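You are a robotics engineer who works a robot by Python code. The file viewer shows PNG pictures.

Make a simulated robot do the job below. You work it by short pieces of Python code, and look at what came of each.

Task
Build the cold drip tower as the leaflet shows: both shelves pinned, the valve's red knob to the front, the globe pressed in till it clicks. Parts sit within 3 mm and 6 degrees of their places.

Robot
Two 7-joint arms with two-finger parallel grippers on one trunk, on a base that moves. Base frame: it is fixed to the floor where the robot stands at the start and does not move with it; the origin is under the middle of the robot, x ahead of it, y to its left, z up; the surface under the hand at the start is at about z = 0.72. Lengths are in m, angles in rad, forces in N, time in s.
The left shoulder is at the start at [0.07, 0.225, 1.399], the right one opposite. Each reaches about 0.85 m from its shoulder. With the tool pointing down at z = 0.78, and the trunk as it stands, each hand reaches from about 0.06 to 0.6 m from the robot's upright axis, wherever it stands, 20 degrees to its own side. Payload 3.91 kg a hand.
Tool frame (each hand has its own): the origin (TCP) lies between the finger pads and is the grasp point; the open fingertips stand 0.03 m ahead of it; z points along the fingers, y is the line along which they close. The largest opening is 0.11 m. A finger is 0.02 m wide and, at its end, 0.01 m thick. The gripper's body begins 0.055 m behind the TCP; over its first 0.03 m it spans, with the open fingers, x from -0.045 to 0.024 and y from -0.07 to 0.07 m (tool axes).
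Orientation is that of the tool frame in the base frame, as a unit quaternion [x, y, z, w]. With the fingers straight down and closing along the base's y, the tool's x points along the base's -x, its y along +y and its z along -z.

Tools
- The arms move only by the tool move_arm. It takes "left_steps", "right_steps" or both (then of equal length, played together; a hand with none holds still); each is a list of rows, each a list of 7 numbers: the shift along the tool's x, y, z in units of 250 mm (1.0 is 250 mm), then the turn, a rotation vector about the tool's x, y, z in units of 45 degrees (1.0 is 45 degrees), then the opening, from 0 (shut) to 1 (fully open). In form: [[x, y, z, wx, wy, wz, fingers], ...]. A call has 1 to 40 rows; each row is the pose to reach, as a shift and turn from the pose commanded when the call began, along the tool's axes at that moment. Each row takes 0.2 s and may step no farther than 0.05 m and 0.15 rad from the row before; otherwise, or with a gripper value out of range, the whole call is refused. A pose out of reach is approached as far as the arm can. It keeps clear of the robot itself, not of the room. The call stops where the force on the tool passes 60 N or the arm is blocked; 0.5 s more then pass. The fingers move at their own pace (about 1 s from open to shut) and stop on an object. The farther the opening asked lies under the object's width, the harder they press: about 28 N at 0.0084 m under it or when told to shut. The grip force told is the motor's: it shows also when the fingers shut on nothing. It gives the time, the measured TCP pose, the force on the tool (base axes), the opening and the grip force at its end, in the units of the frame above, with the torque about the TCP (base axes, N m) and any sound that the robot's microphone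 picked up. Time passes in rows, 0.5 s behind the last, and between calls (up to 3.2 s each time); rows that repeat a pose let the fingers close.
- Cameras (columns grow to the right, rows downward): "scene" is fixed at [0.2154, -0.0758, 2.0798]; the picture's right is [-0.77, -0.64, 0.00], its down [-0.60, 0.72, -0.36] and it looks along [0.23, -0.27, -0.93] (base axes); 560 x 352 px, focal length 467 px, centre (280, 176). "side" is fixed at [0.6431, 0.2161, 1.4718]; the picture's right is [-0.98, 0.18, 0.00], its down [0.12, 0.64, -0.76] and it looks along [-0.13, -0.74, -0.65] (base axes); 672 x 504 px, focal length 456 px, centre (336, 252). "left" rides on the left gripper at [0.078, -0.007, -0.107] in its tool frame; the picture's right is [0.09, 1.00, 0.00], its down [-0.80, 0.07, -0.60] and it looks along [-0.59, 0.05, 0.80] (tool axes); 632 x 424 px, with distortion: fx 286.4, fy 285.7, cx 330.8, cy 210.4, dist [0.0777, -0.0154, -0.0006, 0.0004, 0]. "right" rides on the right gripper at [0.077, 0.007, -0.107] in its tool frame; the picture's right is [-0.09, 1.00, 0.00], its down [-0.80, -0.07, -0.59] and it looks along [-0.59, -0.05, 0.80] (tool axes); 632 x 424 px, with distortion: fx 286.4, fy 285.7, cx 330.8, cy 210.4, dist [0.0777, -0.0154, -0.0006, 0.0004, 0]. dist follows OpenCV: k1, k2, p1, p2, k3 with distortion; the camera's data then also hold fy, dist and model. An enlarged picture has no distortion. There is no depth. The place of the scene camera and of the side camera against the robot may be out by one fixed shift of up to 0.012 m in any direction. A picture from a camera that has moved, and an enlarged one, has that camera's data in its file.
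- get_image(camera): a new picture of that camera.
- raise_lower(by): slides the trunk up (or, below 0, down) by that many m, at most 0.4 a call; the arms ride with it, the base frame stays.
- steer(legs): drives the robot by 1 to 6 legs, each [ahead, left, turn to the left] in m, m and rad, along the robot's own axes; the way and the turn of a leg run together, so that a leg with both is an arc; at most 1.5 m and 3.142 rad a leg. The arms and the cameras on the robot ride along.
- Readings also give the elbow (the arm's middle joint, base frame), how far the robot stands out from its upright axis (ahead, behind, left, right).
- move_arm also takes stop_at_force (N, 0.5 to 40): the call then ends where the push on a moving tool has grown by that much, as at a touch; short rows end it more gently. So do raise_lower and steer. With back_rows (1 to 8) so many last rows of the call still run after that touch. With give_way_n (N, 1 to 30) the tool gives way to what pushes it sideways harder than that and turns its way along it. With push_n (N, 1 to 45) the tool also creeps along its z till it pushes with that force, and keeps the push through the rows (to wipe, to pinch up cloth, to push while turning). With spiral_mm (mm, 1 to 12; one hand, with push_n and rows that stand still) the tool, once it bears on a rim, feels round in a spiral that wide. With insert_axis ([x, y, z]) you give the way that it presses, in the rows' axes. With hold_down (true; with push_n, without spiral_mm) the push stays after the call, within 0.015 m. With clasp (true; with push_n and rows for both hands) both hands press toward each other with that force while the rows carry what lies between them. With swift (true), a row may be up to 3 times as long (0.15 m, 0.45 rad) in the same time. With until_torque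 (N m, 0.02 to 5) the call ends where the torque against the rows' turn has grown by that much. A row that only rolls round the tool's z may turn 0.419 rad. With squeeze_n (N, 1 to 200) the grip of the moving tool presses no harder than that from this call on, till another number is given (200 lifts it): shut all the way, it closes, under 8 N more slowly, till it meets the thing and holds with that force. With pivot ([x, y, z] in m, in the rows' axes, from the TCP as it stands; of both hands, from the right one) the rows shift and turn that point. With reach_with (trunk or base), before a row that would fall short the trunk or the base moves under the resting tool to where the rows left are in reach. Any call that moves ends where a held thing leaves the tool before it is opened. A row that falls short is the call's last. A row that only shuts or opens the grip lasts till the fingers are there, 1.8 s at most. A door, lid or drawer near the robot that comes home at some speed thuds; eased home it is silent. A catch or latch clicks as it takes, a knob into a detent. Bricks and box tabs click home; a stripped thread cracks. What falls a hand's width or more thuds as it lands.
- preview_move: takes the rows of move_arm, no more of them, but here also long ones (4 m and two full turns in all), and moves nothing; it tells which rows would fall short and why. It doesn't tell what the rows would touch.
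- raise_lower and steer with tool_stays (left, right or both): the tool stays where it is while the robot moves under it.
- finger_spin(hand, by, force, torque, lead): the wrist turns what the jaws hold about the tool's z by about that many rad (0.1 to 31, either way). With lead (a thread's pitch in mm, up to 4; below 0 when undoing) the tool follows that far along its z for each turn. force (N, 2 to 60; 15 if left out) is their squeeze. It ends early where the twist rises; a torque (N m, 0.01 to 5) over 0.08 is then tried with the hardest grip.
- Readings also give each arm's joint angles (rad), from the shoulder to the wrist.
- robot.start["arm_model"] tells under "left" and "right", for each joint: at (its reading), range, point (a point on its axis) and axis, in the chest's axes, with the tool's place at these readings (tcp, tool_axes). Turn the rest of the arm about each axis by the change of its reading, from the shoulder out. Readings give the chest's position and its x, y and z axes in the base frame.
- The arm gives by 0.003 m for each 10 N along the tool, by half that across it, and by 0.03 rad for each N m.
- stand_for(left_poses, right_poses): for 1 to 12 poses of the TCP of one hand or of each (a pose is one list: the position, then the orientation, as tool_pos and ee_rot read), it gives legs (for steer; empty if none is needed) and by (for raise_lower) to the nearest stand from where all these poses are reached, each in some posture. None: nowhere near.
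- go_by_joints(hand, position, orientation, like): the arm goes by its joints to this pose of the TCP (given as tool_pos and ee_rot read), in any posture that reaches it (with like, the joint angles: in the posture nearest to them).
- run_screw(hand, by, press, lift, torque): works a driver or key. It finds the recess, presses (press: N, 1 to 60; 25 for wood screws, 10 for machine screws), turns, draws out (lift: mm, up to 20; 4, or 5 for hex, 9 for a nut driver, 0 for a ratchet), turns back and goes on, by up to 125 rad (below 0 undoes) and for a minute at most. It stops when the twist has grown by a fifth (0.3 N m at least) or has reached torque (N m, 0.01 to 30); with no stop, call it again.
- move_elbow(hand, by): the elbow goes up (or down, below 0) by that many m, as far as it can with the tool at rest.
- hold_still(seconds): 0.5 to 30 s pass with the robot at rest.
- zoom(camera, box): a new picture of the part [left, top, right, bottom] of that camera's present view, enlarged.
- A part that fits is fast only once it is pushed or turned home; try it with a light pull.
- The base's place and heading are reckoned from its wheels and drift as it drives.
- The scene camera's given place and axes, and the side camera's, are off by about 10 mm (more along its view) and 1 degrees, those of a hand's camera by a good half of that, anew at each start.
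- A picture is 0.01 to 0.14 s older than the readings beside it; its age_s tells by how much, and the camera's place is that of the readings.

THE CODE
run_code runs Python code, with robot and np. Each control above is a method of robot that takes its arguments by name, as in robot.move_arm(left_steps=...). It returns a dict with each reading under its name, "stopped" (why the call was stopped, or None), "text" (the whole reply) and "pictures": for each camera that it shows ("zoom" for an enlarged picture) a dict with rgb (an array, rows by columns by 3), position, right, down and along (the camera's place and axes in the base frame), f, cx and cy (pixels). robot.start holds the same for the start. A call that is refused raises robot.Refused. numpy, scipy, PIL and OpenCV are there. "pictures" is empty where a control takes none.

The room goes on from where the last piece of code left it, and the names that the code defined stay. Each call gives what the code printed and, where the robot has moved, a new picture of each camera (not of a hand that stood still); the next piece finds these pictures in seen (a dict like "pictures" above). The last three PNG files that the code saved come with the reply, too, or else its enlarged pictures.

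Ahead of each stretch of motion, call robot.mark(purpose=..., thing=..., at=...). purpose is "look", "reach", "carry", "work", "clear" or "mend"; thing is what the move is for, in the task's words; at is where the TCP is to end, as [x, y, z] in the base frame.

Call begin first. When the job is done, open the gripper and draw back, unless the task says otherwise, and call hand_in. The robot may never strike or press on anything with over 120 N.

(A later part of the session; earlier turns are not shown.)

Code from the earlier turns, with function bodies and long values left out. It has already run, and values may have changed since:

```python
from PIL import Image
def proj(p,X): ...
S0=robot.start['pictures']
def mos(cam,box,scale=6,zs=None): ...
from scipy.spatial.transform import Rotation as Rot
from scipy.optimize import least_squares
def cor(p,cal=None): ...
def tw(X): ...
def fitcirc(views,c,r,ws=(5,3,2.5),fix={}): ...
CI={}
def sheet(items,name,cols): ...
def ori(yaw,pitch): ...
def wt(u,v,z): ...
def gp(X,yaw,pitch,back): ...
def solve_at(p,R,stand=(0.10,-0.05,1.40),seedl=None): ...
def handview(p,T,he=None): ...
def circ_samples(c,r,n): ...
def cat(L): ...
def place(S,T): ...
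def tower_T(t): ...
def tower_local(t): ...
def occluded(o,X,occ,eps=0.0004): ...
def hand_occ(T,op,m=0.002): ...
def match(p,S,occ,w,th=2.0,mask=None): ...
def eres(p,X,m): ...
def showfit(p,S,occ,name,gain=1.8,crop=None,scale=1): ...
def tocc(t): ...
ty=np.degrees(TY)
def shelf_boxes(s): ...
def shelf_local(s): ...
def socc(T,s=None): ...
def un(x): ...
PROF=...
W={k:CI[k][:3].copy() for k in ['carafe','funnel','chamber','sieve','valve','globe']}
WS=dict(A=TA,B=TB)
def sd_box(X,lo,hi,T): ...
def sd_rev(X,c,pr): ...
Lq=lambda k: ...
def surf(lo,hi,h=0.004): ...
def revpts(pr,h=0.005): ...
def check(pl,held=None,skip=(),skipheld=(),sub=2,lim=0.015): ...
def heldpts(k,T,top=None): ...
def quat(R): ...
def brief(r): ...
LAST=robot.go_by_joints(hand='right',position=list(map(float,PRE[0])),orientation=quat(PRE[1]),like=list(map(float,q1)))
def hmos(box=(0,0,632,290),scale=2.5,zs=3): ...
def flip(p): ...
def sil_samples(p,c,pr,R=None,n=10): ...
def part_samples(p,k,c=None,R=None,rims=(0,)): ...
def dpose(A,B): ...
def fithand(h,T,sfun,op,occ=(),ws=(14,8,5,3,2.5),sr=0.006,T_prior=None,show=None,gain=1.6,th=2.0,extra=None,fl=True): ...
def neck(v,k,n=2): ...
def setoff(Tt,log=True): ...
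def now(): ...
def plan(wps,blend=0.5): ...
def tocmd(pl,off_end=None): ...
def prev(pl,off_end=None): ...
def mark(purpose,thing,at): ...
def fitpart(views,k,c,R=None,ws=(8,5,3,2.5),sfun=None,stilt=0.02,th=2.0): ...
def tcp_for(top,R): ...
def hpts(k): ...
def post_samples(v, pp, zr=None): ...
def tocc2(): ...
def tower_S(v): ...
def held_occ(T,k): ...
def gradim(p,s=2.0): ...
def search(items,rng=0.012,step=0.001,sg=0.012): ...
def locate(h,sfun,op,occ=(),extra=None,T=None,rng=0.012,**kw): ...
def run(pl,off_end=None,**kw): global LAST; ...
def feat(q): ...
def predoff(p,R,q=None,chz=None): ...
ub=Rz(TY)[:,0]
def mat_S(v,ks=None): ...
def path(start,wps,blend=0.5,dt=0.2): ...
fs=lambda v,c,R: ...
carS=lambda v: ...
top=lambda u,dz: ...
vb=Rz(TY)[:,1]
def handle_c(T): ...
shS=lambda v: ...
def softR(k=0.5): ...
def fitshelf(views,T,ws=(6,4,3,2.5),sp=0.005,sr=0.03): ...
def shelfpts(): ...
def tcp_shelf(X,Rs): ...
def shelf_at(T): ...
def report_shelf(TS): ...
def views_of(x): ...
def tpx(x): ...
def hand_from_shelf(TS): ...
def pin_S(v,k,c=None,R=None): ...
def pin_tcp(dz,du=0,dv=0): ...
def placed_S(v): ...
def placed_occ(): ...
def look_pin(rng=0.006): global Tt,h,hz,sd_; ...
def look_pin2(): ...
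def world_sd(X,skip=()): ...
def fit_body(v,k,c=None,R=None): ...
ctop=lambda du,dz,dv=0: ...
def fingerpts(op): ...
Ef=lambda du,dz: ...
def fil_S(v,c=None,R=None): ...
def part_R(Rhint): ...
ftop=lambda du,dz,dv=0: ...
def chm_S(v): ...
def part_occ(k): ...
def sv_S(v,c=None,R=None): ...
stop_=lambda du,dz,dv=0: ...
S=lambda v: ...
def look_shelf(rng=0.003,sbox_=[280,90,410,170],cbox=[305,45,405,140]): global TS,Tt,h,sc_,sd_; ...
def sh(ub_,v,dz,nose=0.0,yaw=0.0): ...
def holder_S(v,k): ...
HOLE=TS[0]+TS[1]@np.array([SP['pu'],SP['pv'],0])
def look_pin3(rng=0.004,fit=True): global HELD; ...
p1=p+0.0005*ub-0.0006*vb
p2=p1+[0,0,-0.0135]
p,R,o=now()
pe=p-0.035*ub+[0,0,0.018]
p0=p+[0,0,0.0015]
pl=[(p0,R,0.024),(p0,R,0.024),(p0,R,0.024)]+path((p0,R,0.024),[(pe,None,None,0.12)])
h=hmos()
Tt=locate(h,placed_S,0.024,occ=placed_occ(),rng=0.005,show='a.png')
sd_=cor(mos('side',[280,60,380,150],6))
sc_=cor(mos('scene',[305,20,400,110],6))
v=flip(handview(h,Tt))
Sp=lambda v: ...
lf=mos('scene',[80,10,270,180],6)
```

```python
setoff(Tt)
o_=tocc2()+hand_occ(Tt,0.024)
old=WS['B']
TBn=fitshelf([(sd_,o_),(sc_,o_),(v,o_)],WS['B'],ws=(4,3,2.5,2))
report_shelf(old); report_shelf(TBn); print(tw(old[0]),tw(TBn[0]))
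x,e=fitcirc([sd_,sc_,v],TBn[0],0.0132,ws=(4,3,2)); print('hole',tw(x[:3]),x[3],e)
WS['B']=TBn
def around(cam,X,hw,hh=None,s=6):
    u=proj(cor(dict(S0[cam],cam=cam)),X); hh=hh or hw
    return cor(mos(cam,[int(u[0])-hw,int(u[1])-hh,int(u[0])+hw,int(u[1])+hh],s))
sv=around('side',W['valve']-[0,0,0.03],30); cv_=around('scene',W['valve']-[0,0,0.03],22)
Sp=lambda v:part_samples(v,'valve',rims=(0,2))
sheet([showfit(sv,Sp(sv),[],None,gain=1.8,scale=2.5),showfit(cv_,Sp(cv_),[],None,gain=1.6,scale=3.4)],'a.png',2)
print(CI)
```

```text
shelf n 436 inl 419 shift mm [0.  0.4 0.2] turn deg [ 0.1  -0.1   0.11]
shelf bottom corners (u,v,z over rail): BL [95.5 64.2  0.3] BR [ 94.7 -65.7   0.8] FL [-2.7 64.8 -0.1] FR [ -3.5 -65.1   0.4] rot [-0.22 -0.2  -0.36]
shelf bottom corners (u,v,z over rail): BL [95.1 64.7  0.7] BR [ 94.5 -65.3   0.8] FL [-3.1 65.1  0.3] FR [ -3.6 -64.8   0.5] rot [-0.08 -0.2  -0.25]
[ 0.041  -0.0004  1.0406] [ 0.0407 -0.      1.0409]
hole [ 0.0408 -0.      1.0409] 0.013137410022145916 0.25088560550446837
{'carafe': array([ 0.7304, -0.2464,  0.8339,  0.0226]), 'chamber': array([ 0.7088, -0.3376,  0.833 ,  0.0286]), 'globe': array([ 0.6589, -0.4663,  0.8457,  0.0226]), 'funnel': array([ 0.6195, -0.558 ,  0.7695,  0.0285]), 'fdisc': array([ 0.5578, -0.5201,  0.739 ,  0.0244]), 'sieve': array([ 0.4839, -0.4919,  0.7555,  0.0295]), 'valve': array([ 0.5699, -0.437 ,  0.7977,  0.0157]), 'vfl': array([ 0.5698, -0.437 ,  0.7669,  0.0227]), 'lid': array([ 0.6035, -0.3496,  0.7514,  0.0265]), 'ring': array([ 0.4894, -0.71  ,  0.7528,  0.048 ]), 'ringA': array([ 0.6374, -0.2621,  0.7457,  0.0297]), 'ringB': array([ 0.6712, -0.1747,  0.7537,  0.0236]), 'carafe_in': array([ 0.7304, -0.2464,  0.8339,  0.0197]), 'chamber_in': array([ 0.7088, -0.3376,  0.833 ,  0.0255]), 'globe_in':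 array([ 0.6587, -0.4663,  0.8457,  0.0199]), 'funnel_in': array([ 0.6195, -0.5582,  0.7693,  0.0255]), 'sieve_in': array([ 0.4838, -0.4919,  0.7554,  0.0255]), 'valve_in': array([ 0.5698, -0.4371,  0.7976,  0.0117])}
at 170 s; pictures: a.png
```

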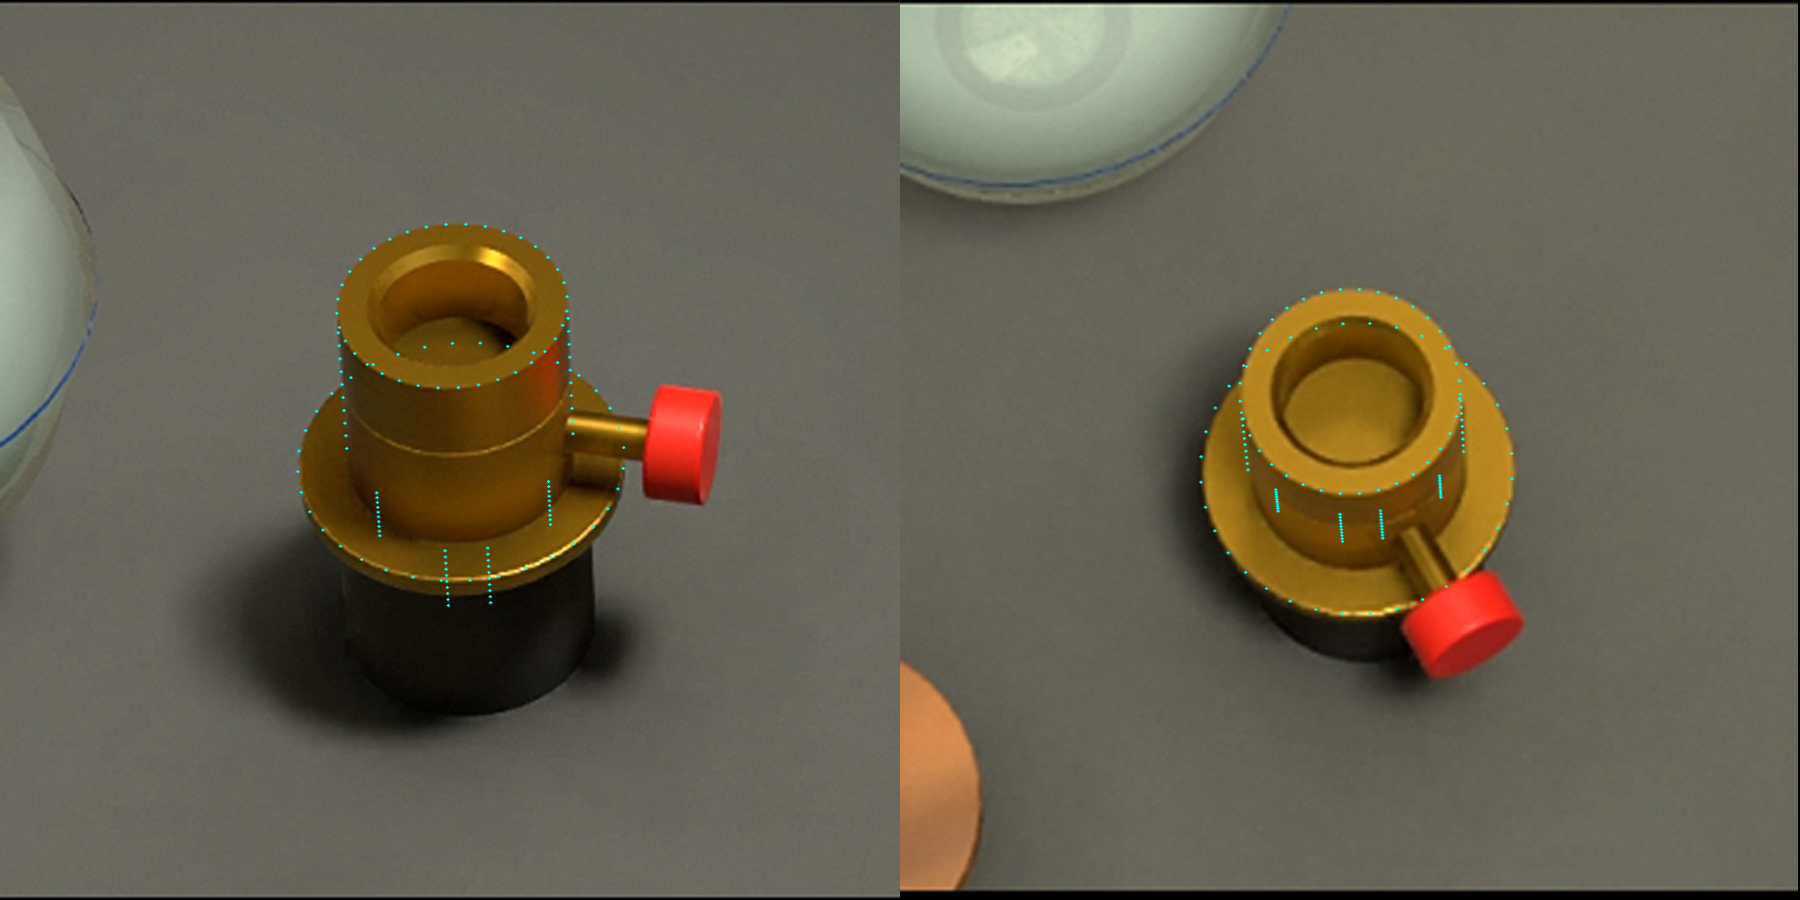

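```python
def knob_S(v,c,R,phi,zk=-0.0213,r0=0.0277,r1=0.0357,rk=0.008):
    a=R@np.array([np.cos(phi),np.sin(phi),0]); up=R[:,2]; Rk=np.stack([up,np.cross(a,up),a],1); ck=c+R@np.array([0,0,zk])
    S=[sil_samples(v,ck,[(rk,r1),(rk,r0)],Rk,n=8),sil_samples(v,ck,[(0.003,r0-0.003),(0.003,0.017)],Rk,n=6)]
    for rr,sg in((r1,1),(r0,-1)):
        X,T=place(circ_samples([0,0,rr],rk,36),(ck,Rk)); n=X-(ck+a*rr); e=v['position']-X
        front=(e@a*sg>0)
        ok=front|((n*e).sum(1)>0); S.append((X[ok],T[ok]))
    return cat(S)
def redview(v):
    im=v['rgb'].astype(float); m=np.clip(im[...,0]-1.3*im[...,1]-0.3*im[...,2],0,255); return dict(v,rgb=np.repeat((m/m.max()*220).astype('uint8')[...,None],3,2))
x=np.array([np.radians(158.8),-0.0213,0.0277,0.0357,0.008])
vs=[sv,cv_]
for w in (8,5,3,2):
    M=[match(v_,knob_S(v_,W['valve'],np.eye(3),*x),[],w) for v_ in vs]
    n0=[len(knob_S(v_,W['valve'],np.eye(3),*x)[0]) for v_ in vs]
    def f(y):
        out=[]
        for v_,m in zip(vs,M):
            X=knob_S(v_,W['valve'],np.eye(3),*x)[0]
            # move samples rigidly / by parameter differences
            a0=np.array([np.cos(x[0]),np.sin(x[0]),0]); ck=W['valve']+[0,0,x[1]]; s=(X-ck)@a0; rad=X-ck-np.outer(s,a0); rn=np.linalg.norm(rad,axis=1)
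            big=rn>0.005
            s2=np.where(big,y[2]+(s-x[2])*(y[3]-y[2])/(x[3]-x[2]),s); rad2=rad*np.where(big,y[4]/x[4],1)[:,None]
            X2=(np.outer(s2,a0)+rad2)@Rot.from_rotvec([0,0,y[0]-x[0]]).as_matrix().T+W['valve']+[0,0,y[1]]
            out.append(eres(v_,X2,m))
        return np.concatenate(out)
    s=least_squares(f,x,loss='cauchy',f_scale=0.8,x_scale=[0.02,.001,.001,.001,.001]); x=s.x
print(np.degrees(x[0]),x[1:],np.median(np.abs(s.fun)))
KN=x.copy()
Sp=lambda v:knob_S(v,W['valve'],np.eye(3),*KN)
sheet([showfit(sv,Sp(sv),[],None,gain=1.8,scale=2.5),showfit(cv_,Sp(cv_),[],None,gain=1.6,scale=3.4)],'a.png',2)
vy=np.degrees(KN[0])-180
for pit in (20,30):
    pg,Rg=gp(W['valve']-[0,0,0.012],vy,pit,0.018)
    print(pit,'grasp',solve_at(pg,Rg,seedl=[LAST['right_joint angles']]))
    for z in (1.0409+0.034-0.012,1.0409+0.034+0.03,1.16,1.21):
        print('   ',z,solve_at(*gp(wt(0.0408,0,z),ty,pit,0.018),seedl=[LAST['right_joint angles']]))
```

```text
159.28448080565568 [-0.0219  0.0277  0.0355  0.0078] 0.21577104247283158
20 grasp [(0.0, 1.0, array([ 0.64,  0.93, -1.43,  1.24, -0.46, -0.43,  1.97]), array([ 0.29, -0.5 ,  1.25]))]
    1.0629 [(0.0, 0.5, array([ 0.91,  1.68, -1.23,  1.45, -0.97, -0.09,  2.16]), array([ 0.16, -0.57,  1.41]))]
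    1.1049 [(0.0, 0.39, array([ 0.85,  1.72, -1.07,  1.47, -1.08, -0.07,  2.16]), array([ 0.15, -0.57,  1.43]))]
    1.16 [(0.0, 0.29, array([ 0.6 ,  1.79, -0.74,  1.49, -1.17, -0.01,  2.18]), array([ 0.15, -0.57,  1.45]))]
    1.21 [(0.0, 0.38, array([ 0.27,  1.98, -0.5 ,  1.52, -1.09,  0.19,  2.28]), array([ 0.15, -0.55,  1.51]))]
30 grasp [(0.0, 1.08, array([ 0.58,  0.96, -1.49,  1.32, -0.16, -0.53,  1.9 ]), array([ 0.27, -0.51,  1.24]))]
    1.0629 [(0.0, 0.75, array([ 0.95,  1.78, -1.39,  1.62, -0.72, -0.22,  2.21]), array([ 0.13, -0.57,  1.43]))]
    1.1049 [(0.0, 0.63, array([ 0.97,  1.83, -1.29,  1.66, -0.84, -0.2 ,  2.21]), array([ 0.12, -0.57,  1.44]))]
    1.16 [(0.0, 0.49, array([ 0.9 ,  1.88, -1.09,  1.68, -0.98, -0.15,  2.23]), array([ 0.11, -0.56,  1.45]))]
    1.21 [(0.0, 0.42, array([ 0.73,  1.95, -0.85,  1.69, -1.05, -0.06,  2.26]), array([ 0.11, -0.56,  1.48]))]
at 170 s; pictures: a.png
```

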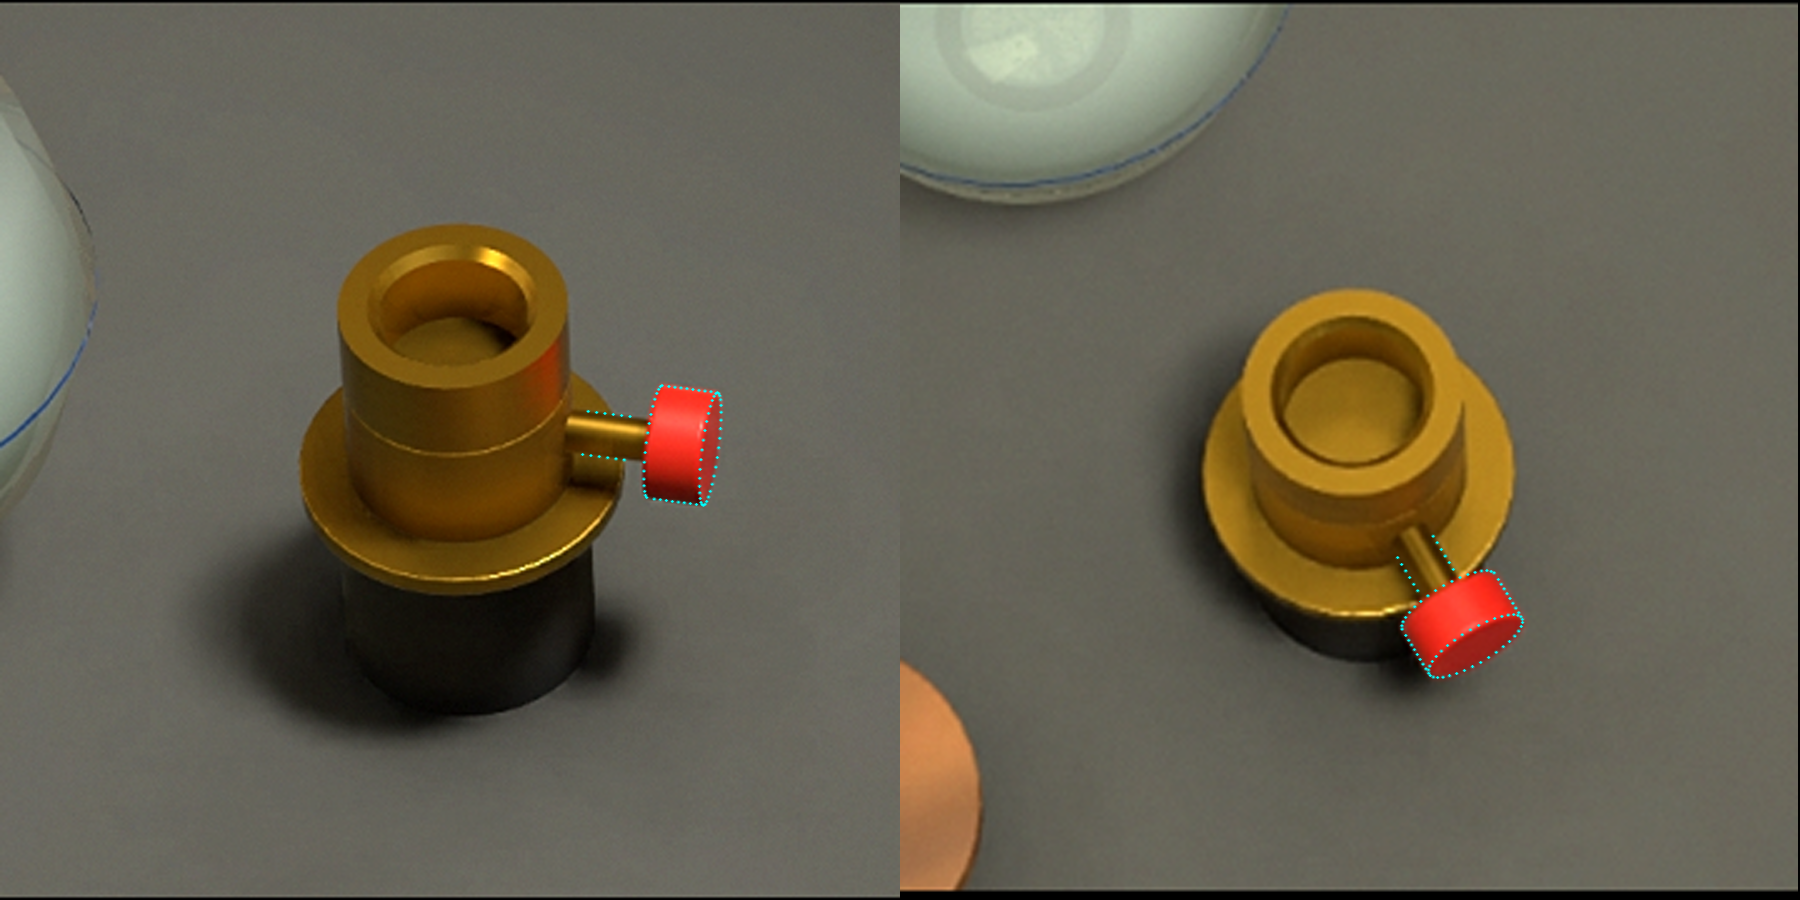

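```python
pg,Rg=gp(W['valve']-[0,0,0.012],vy,30,0.018)
ppre=pg-0.042*Rg[:,2]
oe=predoff(ppre,Rg)
p,R,o=now()
pl=plan([(np.array([0.405,-0.60,1.06]),ori(-37,37),0.05,0.22),(ppre-0.05*Rg[:,2],Rg,0.05,0.22),(ppre,Rg,0.05,0.12)])
check(pl,lim=0.04); prev(pl,oe)
check(path((ppre,Rg,0.05),[(pg,None,None,0.08)]),lim=0.03)
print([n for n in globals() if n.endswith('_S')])
```

```text
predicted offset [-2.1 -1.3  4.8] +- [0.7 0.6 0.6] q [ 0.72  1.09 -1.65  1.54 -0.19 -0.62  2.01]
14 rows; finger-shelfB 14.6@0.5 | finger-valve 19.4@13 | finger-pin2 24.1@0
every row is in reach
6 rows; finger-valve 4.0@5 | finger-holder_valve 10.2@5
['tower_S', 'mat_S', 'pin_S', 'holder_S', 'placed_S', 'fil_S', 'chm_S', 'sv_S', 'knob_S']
at 170 s; pictures: scene, side
```

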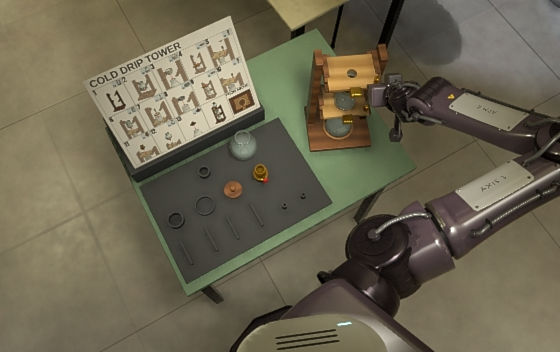

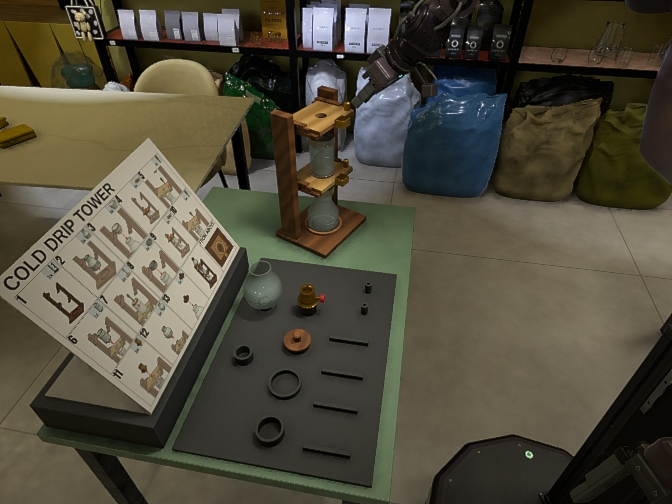

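```python
pl=plan([(np.array([0.395,-0.60,1.075]),ori(-37,37),0.05,0.22),(ppre-0.05*Rg[:,2],Rg,0.05,0.22),(ppre,Rg,0.05,0.12)])
check(pl,lim=0.04)
mark('reach','valve',pg)
r=run(pl,oe)
h=hmos()
def val_S(v): return cat([sil_samples(v,W['valve'],PROF['valve'][:2]),circ_samples(W['valve'],0.0157,40),circ_samples(W['valve'],0.0117,30),circ_samples(CI['vfl'][:3],0.0227,40),knob_S(v,W['valve'],np.eye(3),*KN),circ_samples(W['globe'],0.0226,40),circ_samples(CI['lid'][:3],0.0265,40),mat_S(v)])
Tt=locate(h,val_S,0.05,rng=0.008,show='a.png')
```

```text
14 rows; finger-shelfB 18.3@0.5 | finger-valve 19.4@13 | finger-pin2 25.5@0
t 173.4 stopped: None | pos [0.5452, -0.4276, 0.8351] F [0.1, -0.4, -0.2] Tq [-0.02, 0.04, 0.01] open 0.0502 grip 0.1 q [0.812, 1.082, -1.787, 1.541, -0.169, -0.611, 2.065] chest z 1.3984
   >> right joints allow a turn about the tool's z of: [3.142, -5.411]
   read - last row [ 1.3 -2.5  2.3] [ 0.06 -0.06 -0.02]
fit: n 356 inl 298 med 0.27 | true-cmd [-1.2 -2.2  7.1] [0.06 0.02 0.06]
at 173 s; pictures: scene, right, side, a.png
```

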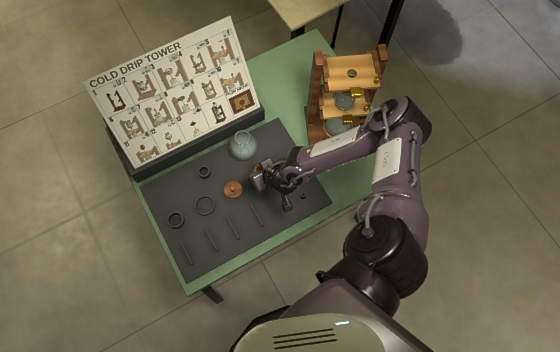

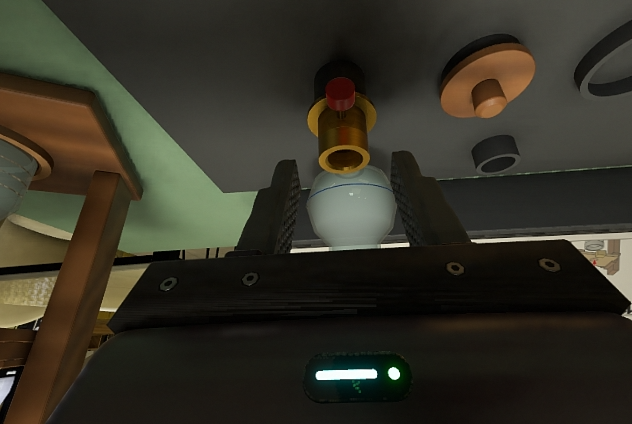

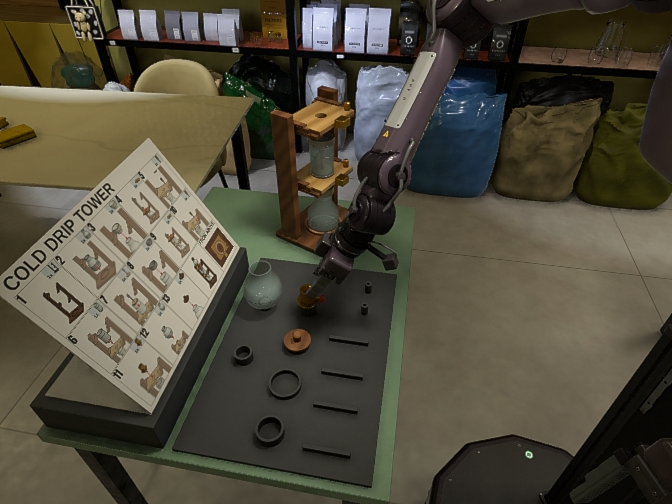

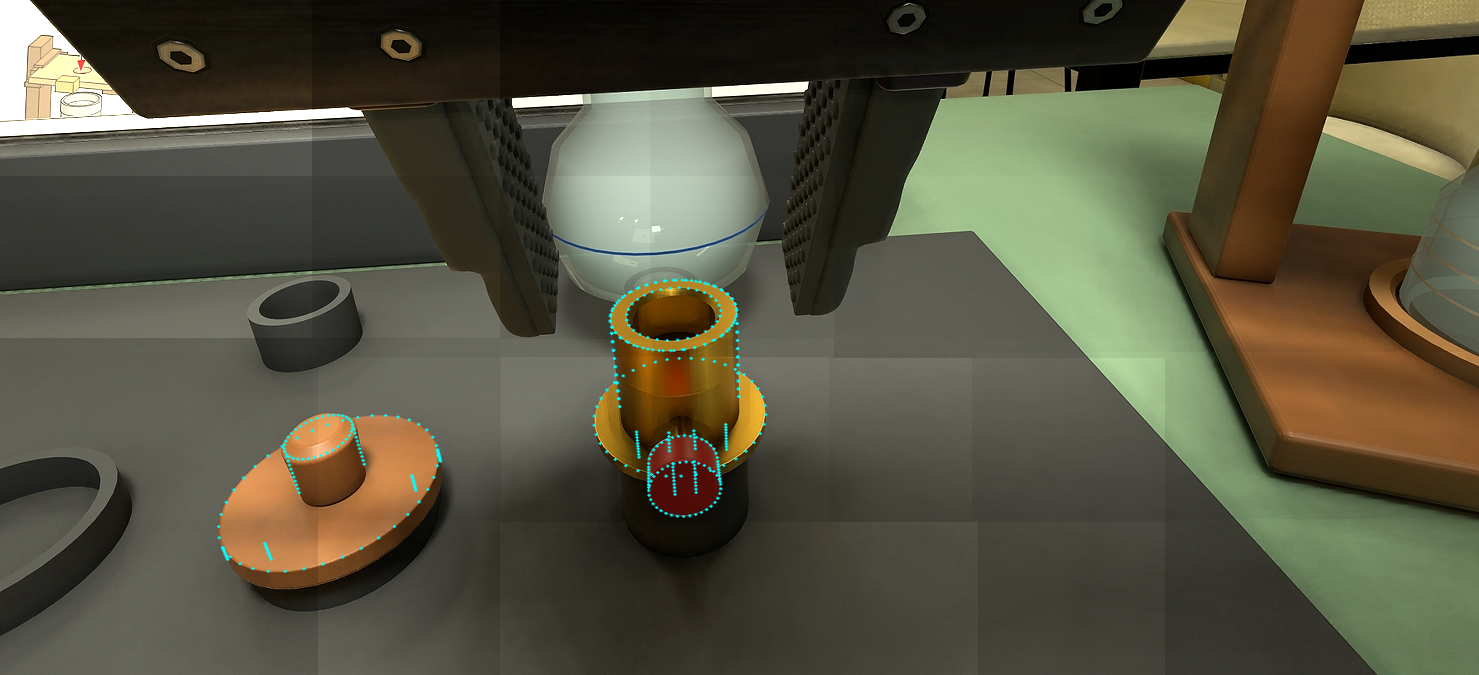

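```python
setoff(Tt)
pl=plan([(pg,Rg,None,0.08)])
pl+=[(pg,Rg,0.0)]
check(pl[:-1])
r=run(pl)
h=hmos()
def oth_S(v): return cat([circ_samples(W['globe'],0.0226,40),circ_samples(CI['lid'][:3],0.0265,40),part_samples(v,'lid'),tower_S(v)])
Tt=locate(h,val_S,0.030,rng=0.004,show='a.png')
```

```text
6 rows; finger-valve 4.0@5 | finger-holder_valve 10.2@5
t 176.0 stopped: None | pos [0.5628, -0.4326, 0.7957] F [0.7, -0.4, 1.0] Tq [-0.01, -0.01, 0.0] open 0.0317 grip 27.9 q [0.794, 0.955, -1.819, 1.337, -0.138, -0.525, 2.082] chest z 1.3979
   >> right joints allow a turn about the tool's z of: [3.142, -5.585]
   read - last row [ 0.1 -1.   1.6] [0.16 0.21 0.05]
fit: n 262 inl 209 med 0.42 | true-cmd [-2.9 -1.7  7.3] [0.42 0.24 0.21]
at 176 s; pictures: scene, right, side, a.png
```

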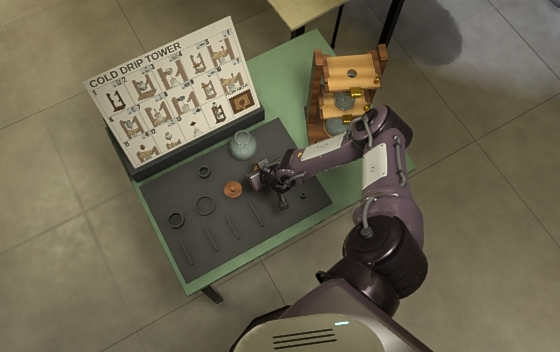

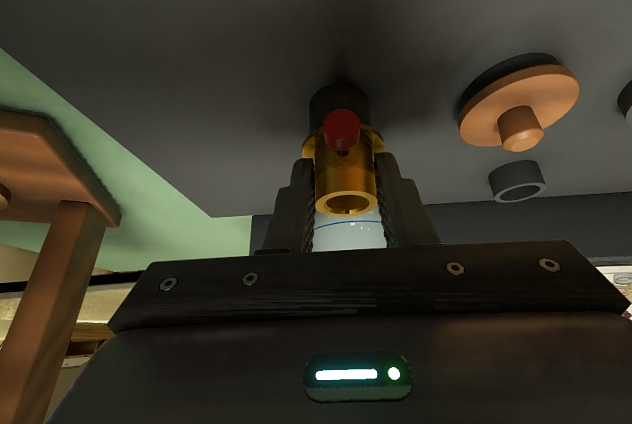

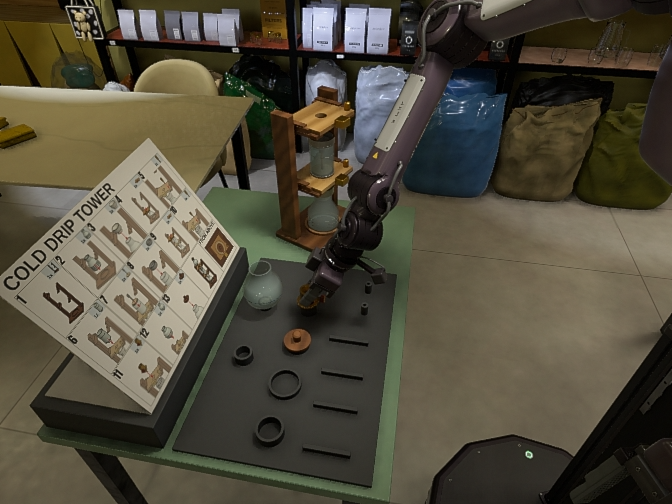

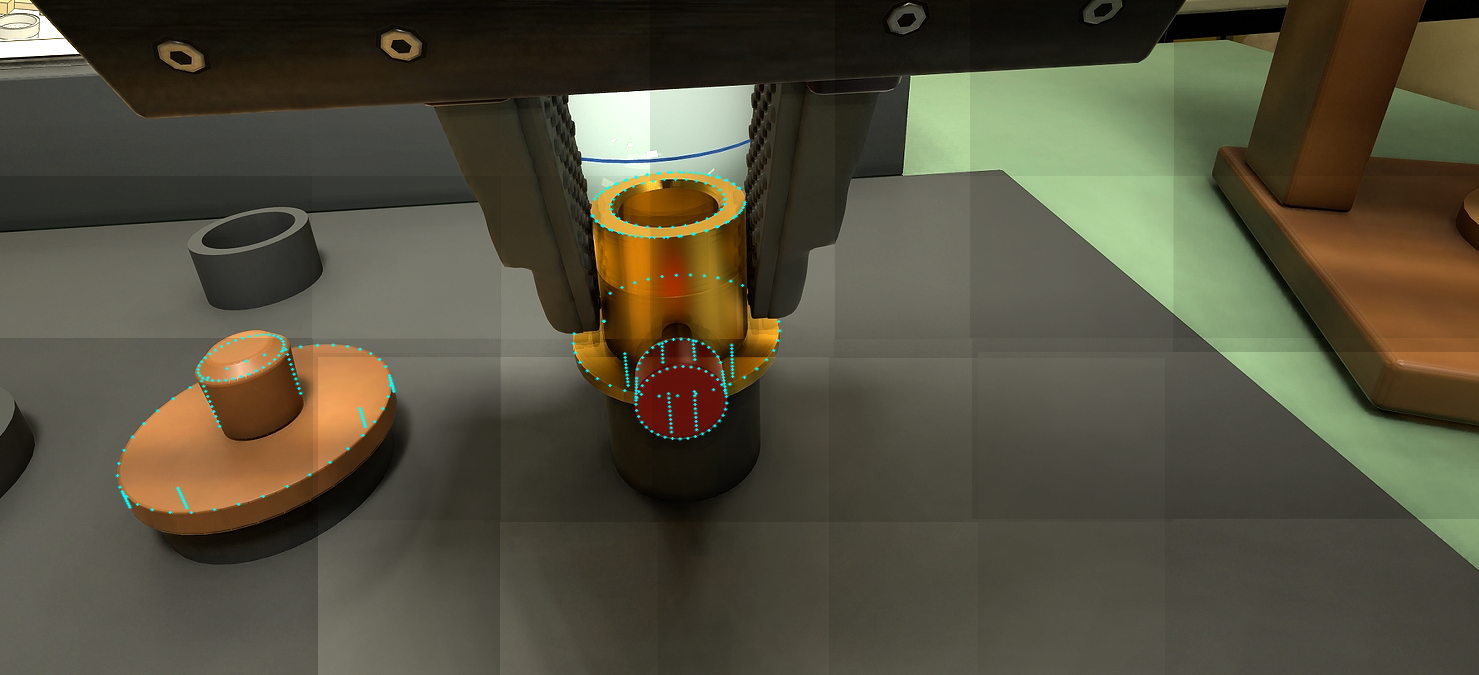

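```python
setoff(Tt,log=False)
Rk0=Rot.from_rotvec([0,0,KN[0]]).as_matrix()
HELD=(Tt[1].T@(W['valve']-Tt[0]),Tt[1].T@Rk0); print(HELD)
Rk1=Rot.from_rotvec([0,0,np.arctan2(-ub[1],-ub[0])]).as_matrix()
RT=Rk1@HELD[1].T
HC=WS['B'][0].copy()
VTOP=HC+[0,0,0.034]
pT=tcp_for(VTOP,RT)
p,R,o=now()
pa=pT+[0,0,0.040]
oe=predoff(pa,RT)
pl=plan([(p+[0,0,0.04],R,None,0.10),(p+[-0.03,-0.04,0.2],ori(-27,30),None,0.22),(pa-0.05*ub+0.06*vb+[0,0,0.02],ori(-40,30),None,0.22),(pa+[0,0,0.012],RT,None,0.15),(pa,RT,None,0.06)])
check(pl,held=(hpts('valve'),0.031),skip=['valve'],skipheld=['holder_valve'],lim=0.04); prev(pl,oe)
print(np.round([a[0] for a in pl],3))
```

```text
(array([-0.0074,  0.    ,  0.0086]), array([[ 0.8689, -0.0001, -0.495 ],
       [ 0.0025, -1.    ,  0.0046],
       [-0.495 , -0.0053, -0.8689]]))
predicted offset [-0.5  1.6  0.8] +- [0.7 0.7 0.7] q [ 1.12  1.83 -1.4   1.66 -0.88 -0.22  2.18]
17 rows; held-table 6.9@0 | finger-holder_valve 11.6@0 | held-shelfB 12.0@16 | held-tower 26.7@10.5 | held-globe 29.1@1 | finger-globe 39.8@0
every row is in reach
[[ 0.56  -0.433  0.806]
 [ 0.56  -0.433  0.817]
 [ 0.558 -0.435  0.84 ]
 [ 0.554 -0.441  0.873]
 [ 0.546 -0.451  0.913]
 [ 0.539 -0.462  0.954]
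 [ 0.531 -0.478  0.992]
 [ 0.523 -0.502  1.025]
 [ 0.514 -0.533  1.053]
 [ 0.506 -0.565  1.081]
 [ 0.498 -0.598  1.108]
 [ 0.491 -0.629  1.128]
 [ 0.487 -0.659  1.135]
 [ 0.484 -0.687  1.132]
 [ 0.482 -0.704  1.126]
 [ 0.482 -0.71   1.121]
 [ 0.482 -0.71   1.119]]
at 176 s; pictures: scene, side
```

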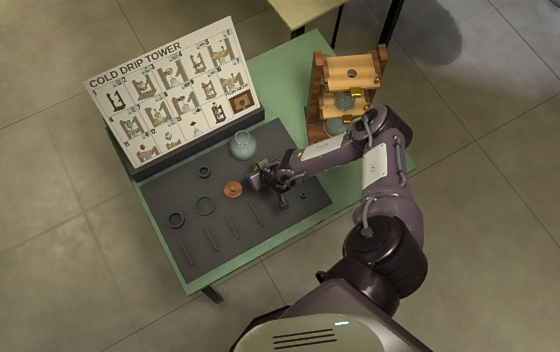

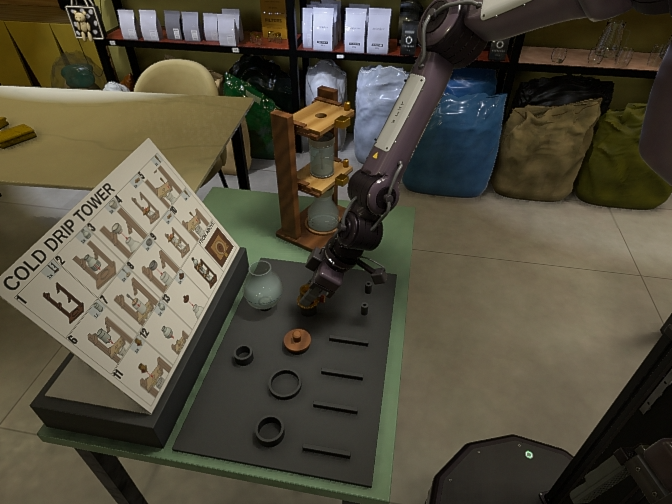

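```python
pl=plan([(p+[0,0,0.05],R,None,0.10),(p+[-0.04,-0.04,0.21],ori(-27,30),None,0.22),(pa-0.06*ub+0.06*vb+[0,0,0.025],ori(-40,30),None,0.22),(pa+[0,0,0.012],RT,None,0.15),(pa,RT,None,0.06)])
check(pl,held=(hpts('valve'),0.031),skip=['valve'],skipheld=['holder_valve'],lim=0.04)
mark('carry','valve',pT)
r=run(pl,oe)
def look_v(rng=0.006):
    global h,Tt,sd_,sc_
    h=hmos()
    Tt=locate(h,placed_S,0.030,occ=placed_occ(),rng=rng,show='a.png',extra=lambda T:held_occ(T,'valve')+[([0.015,-0.009,-0.031],[0.037,0.009,-0.013],(T[0]+T[1]@HELD[0],T[1]@HELD[1]))])
    c0=Tt[0]+Tt[1]@HELD[0]; R0=Tt[1]@HELD[1]
    sd_=around('side',c0-[0,0,0.035],35); sc_=around('scene',c0-[0,0,0.035],28)
    Sp=lambda v:cat([part_samples(v,'valve',c0,R0,rims=(0,2)),knob_S(v,c0,R0,0,*KN[1:]),circ_samples(HC,0.0131,30)])
    sheet([showfit(sd_,Sp(sd_),[],None,gain=1.8,scale=2.2),showfit(sc_,Sp(sc_),[],None,gain=1.5,scale=2.7)],'b.png',2)
    print('valve top rel',np.round((tw(c0)-tw(VTOP))*1000,1),'rot',np.round(np.degrees(Rot.from_matrix(Rk1.T@R0).as_rotvec()),2))
    return c0,R0
c0,R0=look_v()
```

```text
18 rows; held-table 6.8@0 | finger-holder_valve 11.5@0 | held-shelfB 12.0@17 | held-globe 29.1@1 | held-tower 37.0@11.5 | finger-globe 39.8@0
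t 180.5 stopped: None | pos [0.4831, -0.7113, 1.1201] F [0.4, 0.0, -1.4] Tq [0.01, -0.03, 0.01] open 0.0317 grip 28.3 q [1.183, 1.847, -1.435, 1.681, -0.901, -0.227, 2.178] chest z 1.3963
   >> right joints allow a turn about the tool's z of: [0.873, -5.934]
   read - last row [0.7 0.6 2.3] [0.08 0.05 0.13]
fit: n 360 inl 331 med 0.25 | true-cmd [-0.8  4.3  2.5] [ 0.15  0.03 -0.07]
valve top rel [-2.2  1.7 41.6] rot [-0.08 -0.13 -0.07]
at 181 s; pictures: scene, right, side, a.png, b.png
```

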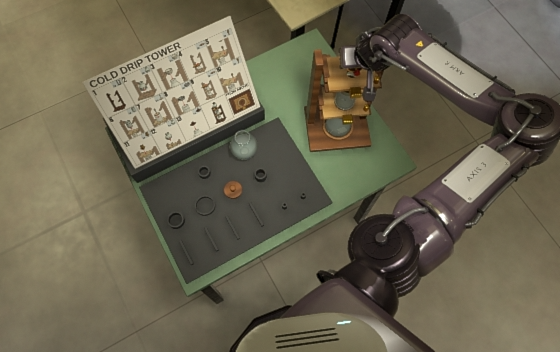

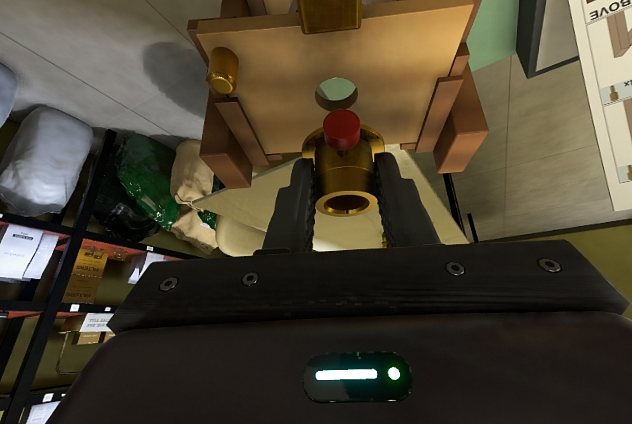

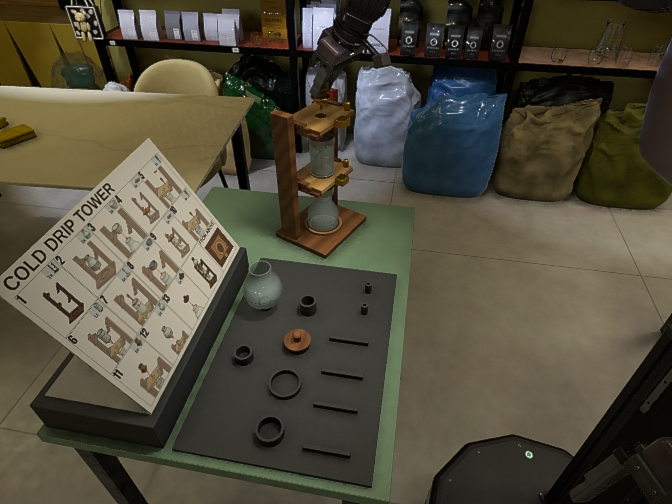

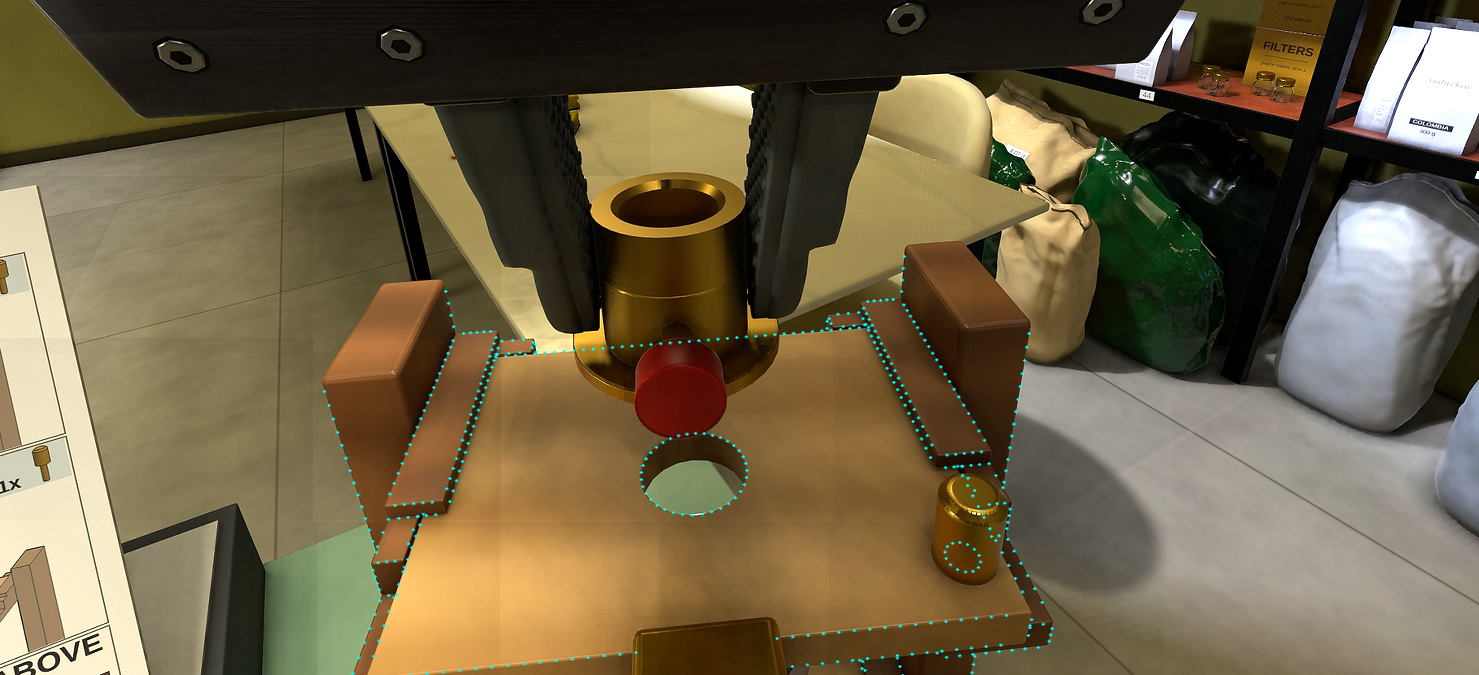

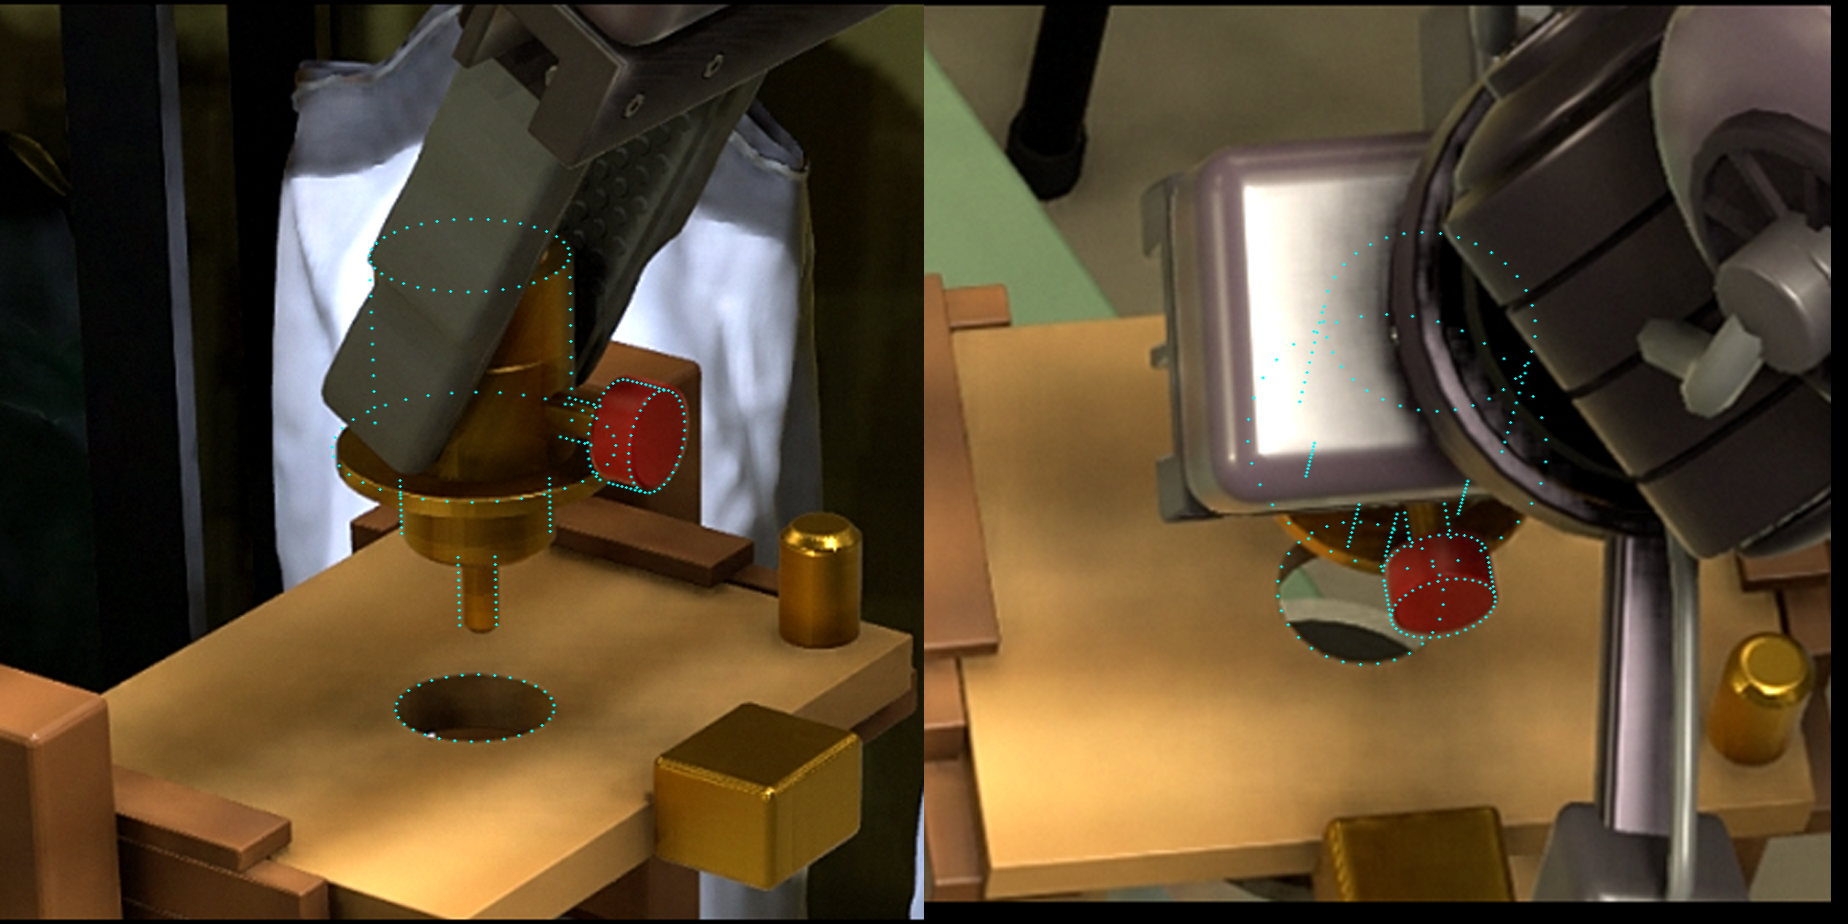

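```python
PROF['valve']=[(0.0157,0),(0.0157,-0.0305),(0.0227,-0.0308),(0.0227,-0.034),(0.012,-0.0343),(0.012,-0.0445),(0.0025,-0.045),(0.0025,-0.0615)]
def vfull(v,c,R): 
    X,T=place(circ_samples([0,0,-0.0445],0.012,40),(c,R)); ok=((X-c)[:,:2]@(v['position']-c)[:2])>0
    return cat([part_samples(v,'valve',c,R,rims=(0,2)),(X[ok],T[ok]),knob_S(v,c,R,0,*KN[1:]) ])
def fit_v(c0,R0):
    global HELD
    v=flip(handview(h,Tt)); o=hand_occ(Tt,0.031,0)+placed_occ()
    o2=o+[([-0.011,-0.011,-0.034],[0.011,0.011,-0.001],(c0,R0)),([-0.016,-0.016,-0.034],[0.016,0.016,-0.0315],(c0,R0))]
    S_=lambda v,c,R:vfull(v,c,R)
    K0={id(v_):len(vfull(v_,c0,R0)[0]) for v_ in (v,sd_)}
    L={id(v_):vfull(v_,c0,R0) for v_ in (v,sd_)}
    sf=lambda v_,c,R:((L[id(v_)][0]-c0)@R0@R.T+c,L[id(v_)][1]@R0@R.T)
    c1,R1=fitpart([(v,o2),(sd_,o2)],'valve',c0,R0,sfun=sf,ws=(5,3,2.5),stilt=0.01)
    HELD=(Tt[1].T@(c1-Tt[0]),Tt[1].T@R1)
    print('spigot rel',np.round((tw(c1+R1@[0,0,-0.0445])-tw(HC))*1000,1))
    return c1,R1
c0,R0=fit_v(c0,R0)
setoff(Tt)
RT=Rk1@HELD[1].T; pT=tcp_for(VTOP,RT)
pl=plan([(pT+[0,0,0.028],RT,None,0.05),(pT+[0,0,0.0135],RT,None,0.04)])
r=run(pl)
c0,R0=look_v(0.004); c0,R0=fit_v(c0,R0)
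```

```text
part valve n 294 inl 229 shift mm [-0.4  0.3  0.4] tilt deg [0.8  0.01]
spigot rel [-3.2  2.1 31.5]
t 182.0 stopped: None | pos [0.4833, -0.716, 1.0917] F [-0.6, 0.6, -0.8] Tq [0.02, 0.01, -0.02] open 0.0317 grip 28.5 q [1.143, 1.82, -1.497, 1.655, -0.794, -0.243, 2.171] chest z 1.3963
   >> right joints allow a turn about the tool's z of: [0.873, -6.109]
   read - last row [ 0.2 -1.1  2.5] [ 0.16  0.02 -0.18]
fit: n 425 inl 358 med 0.30 | true-cmd [-1.7  2.3  3.5] [ 0.21  0.12 -0.22]
valve top rel [ 0.7 -2.1 14.5] rot [ 0.01 -0.11 -0.15]
part valve n 280 inl 229 shift mm [-0.1  0.1  0. ] tilt deg [-0.21 -0.05]
spigot rel [ 0.6 -2.1  4. ]
at 182 s; pictures: scene, right, side, a.png, b.png
```

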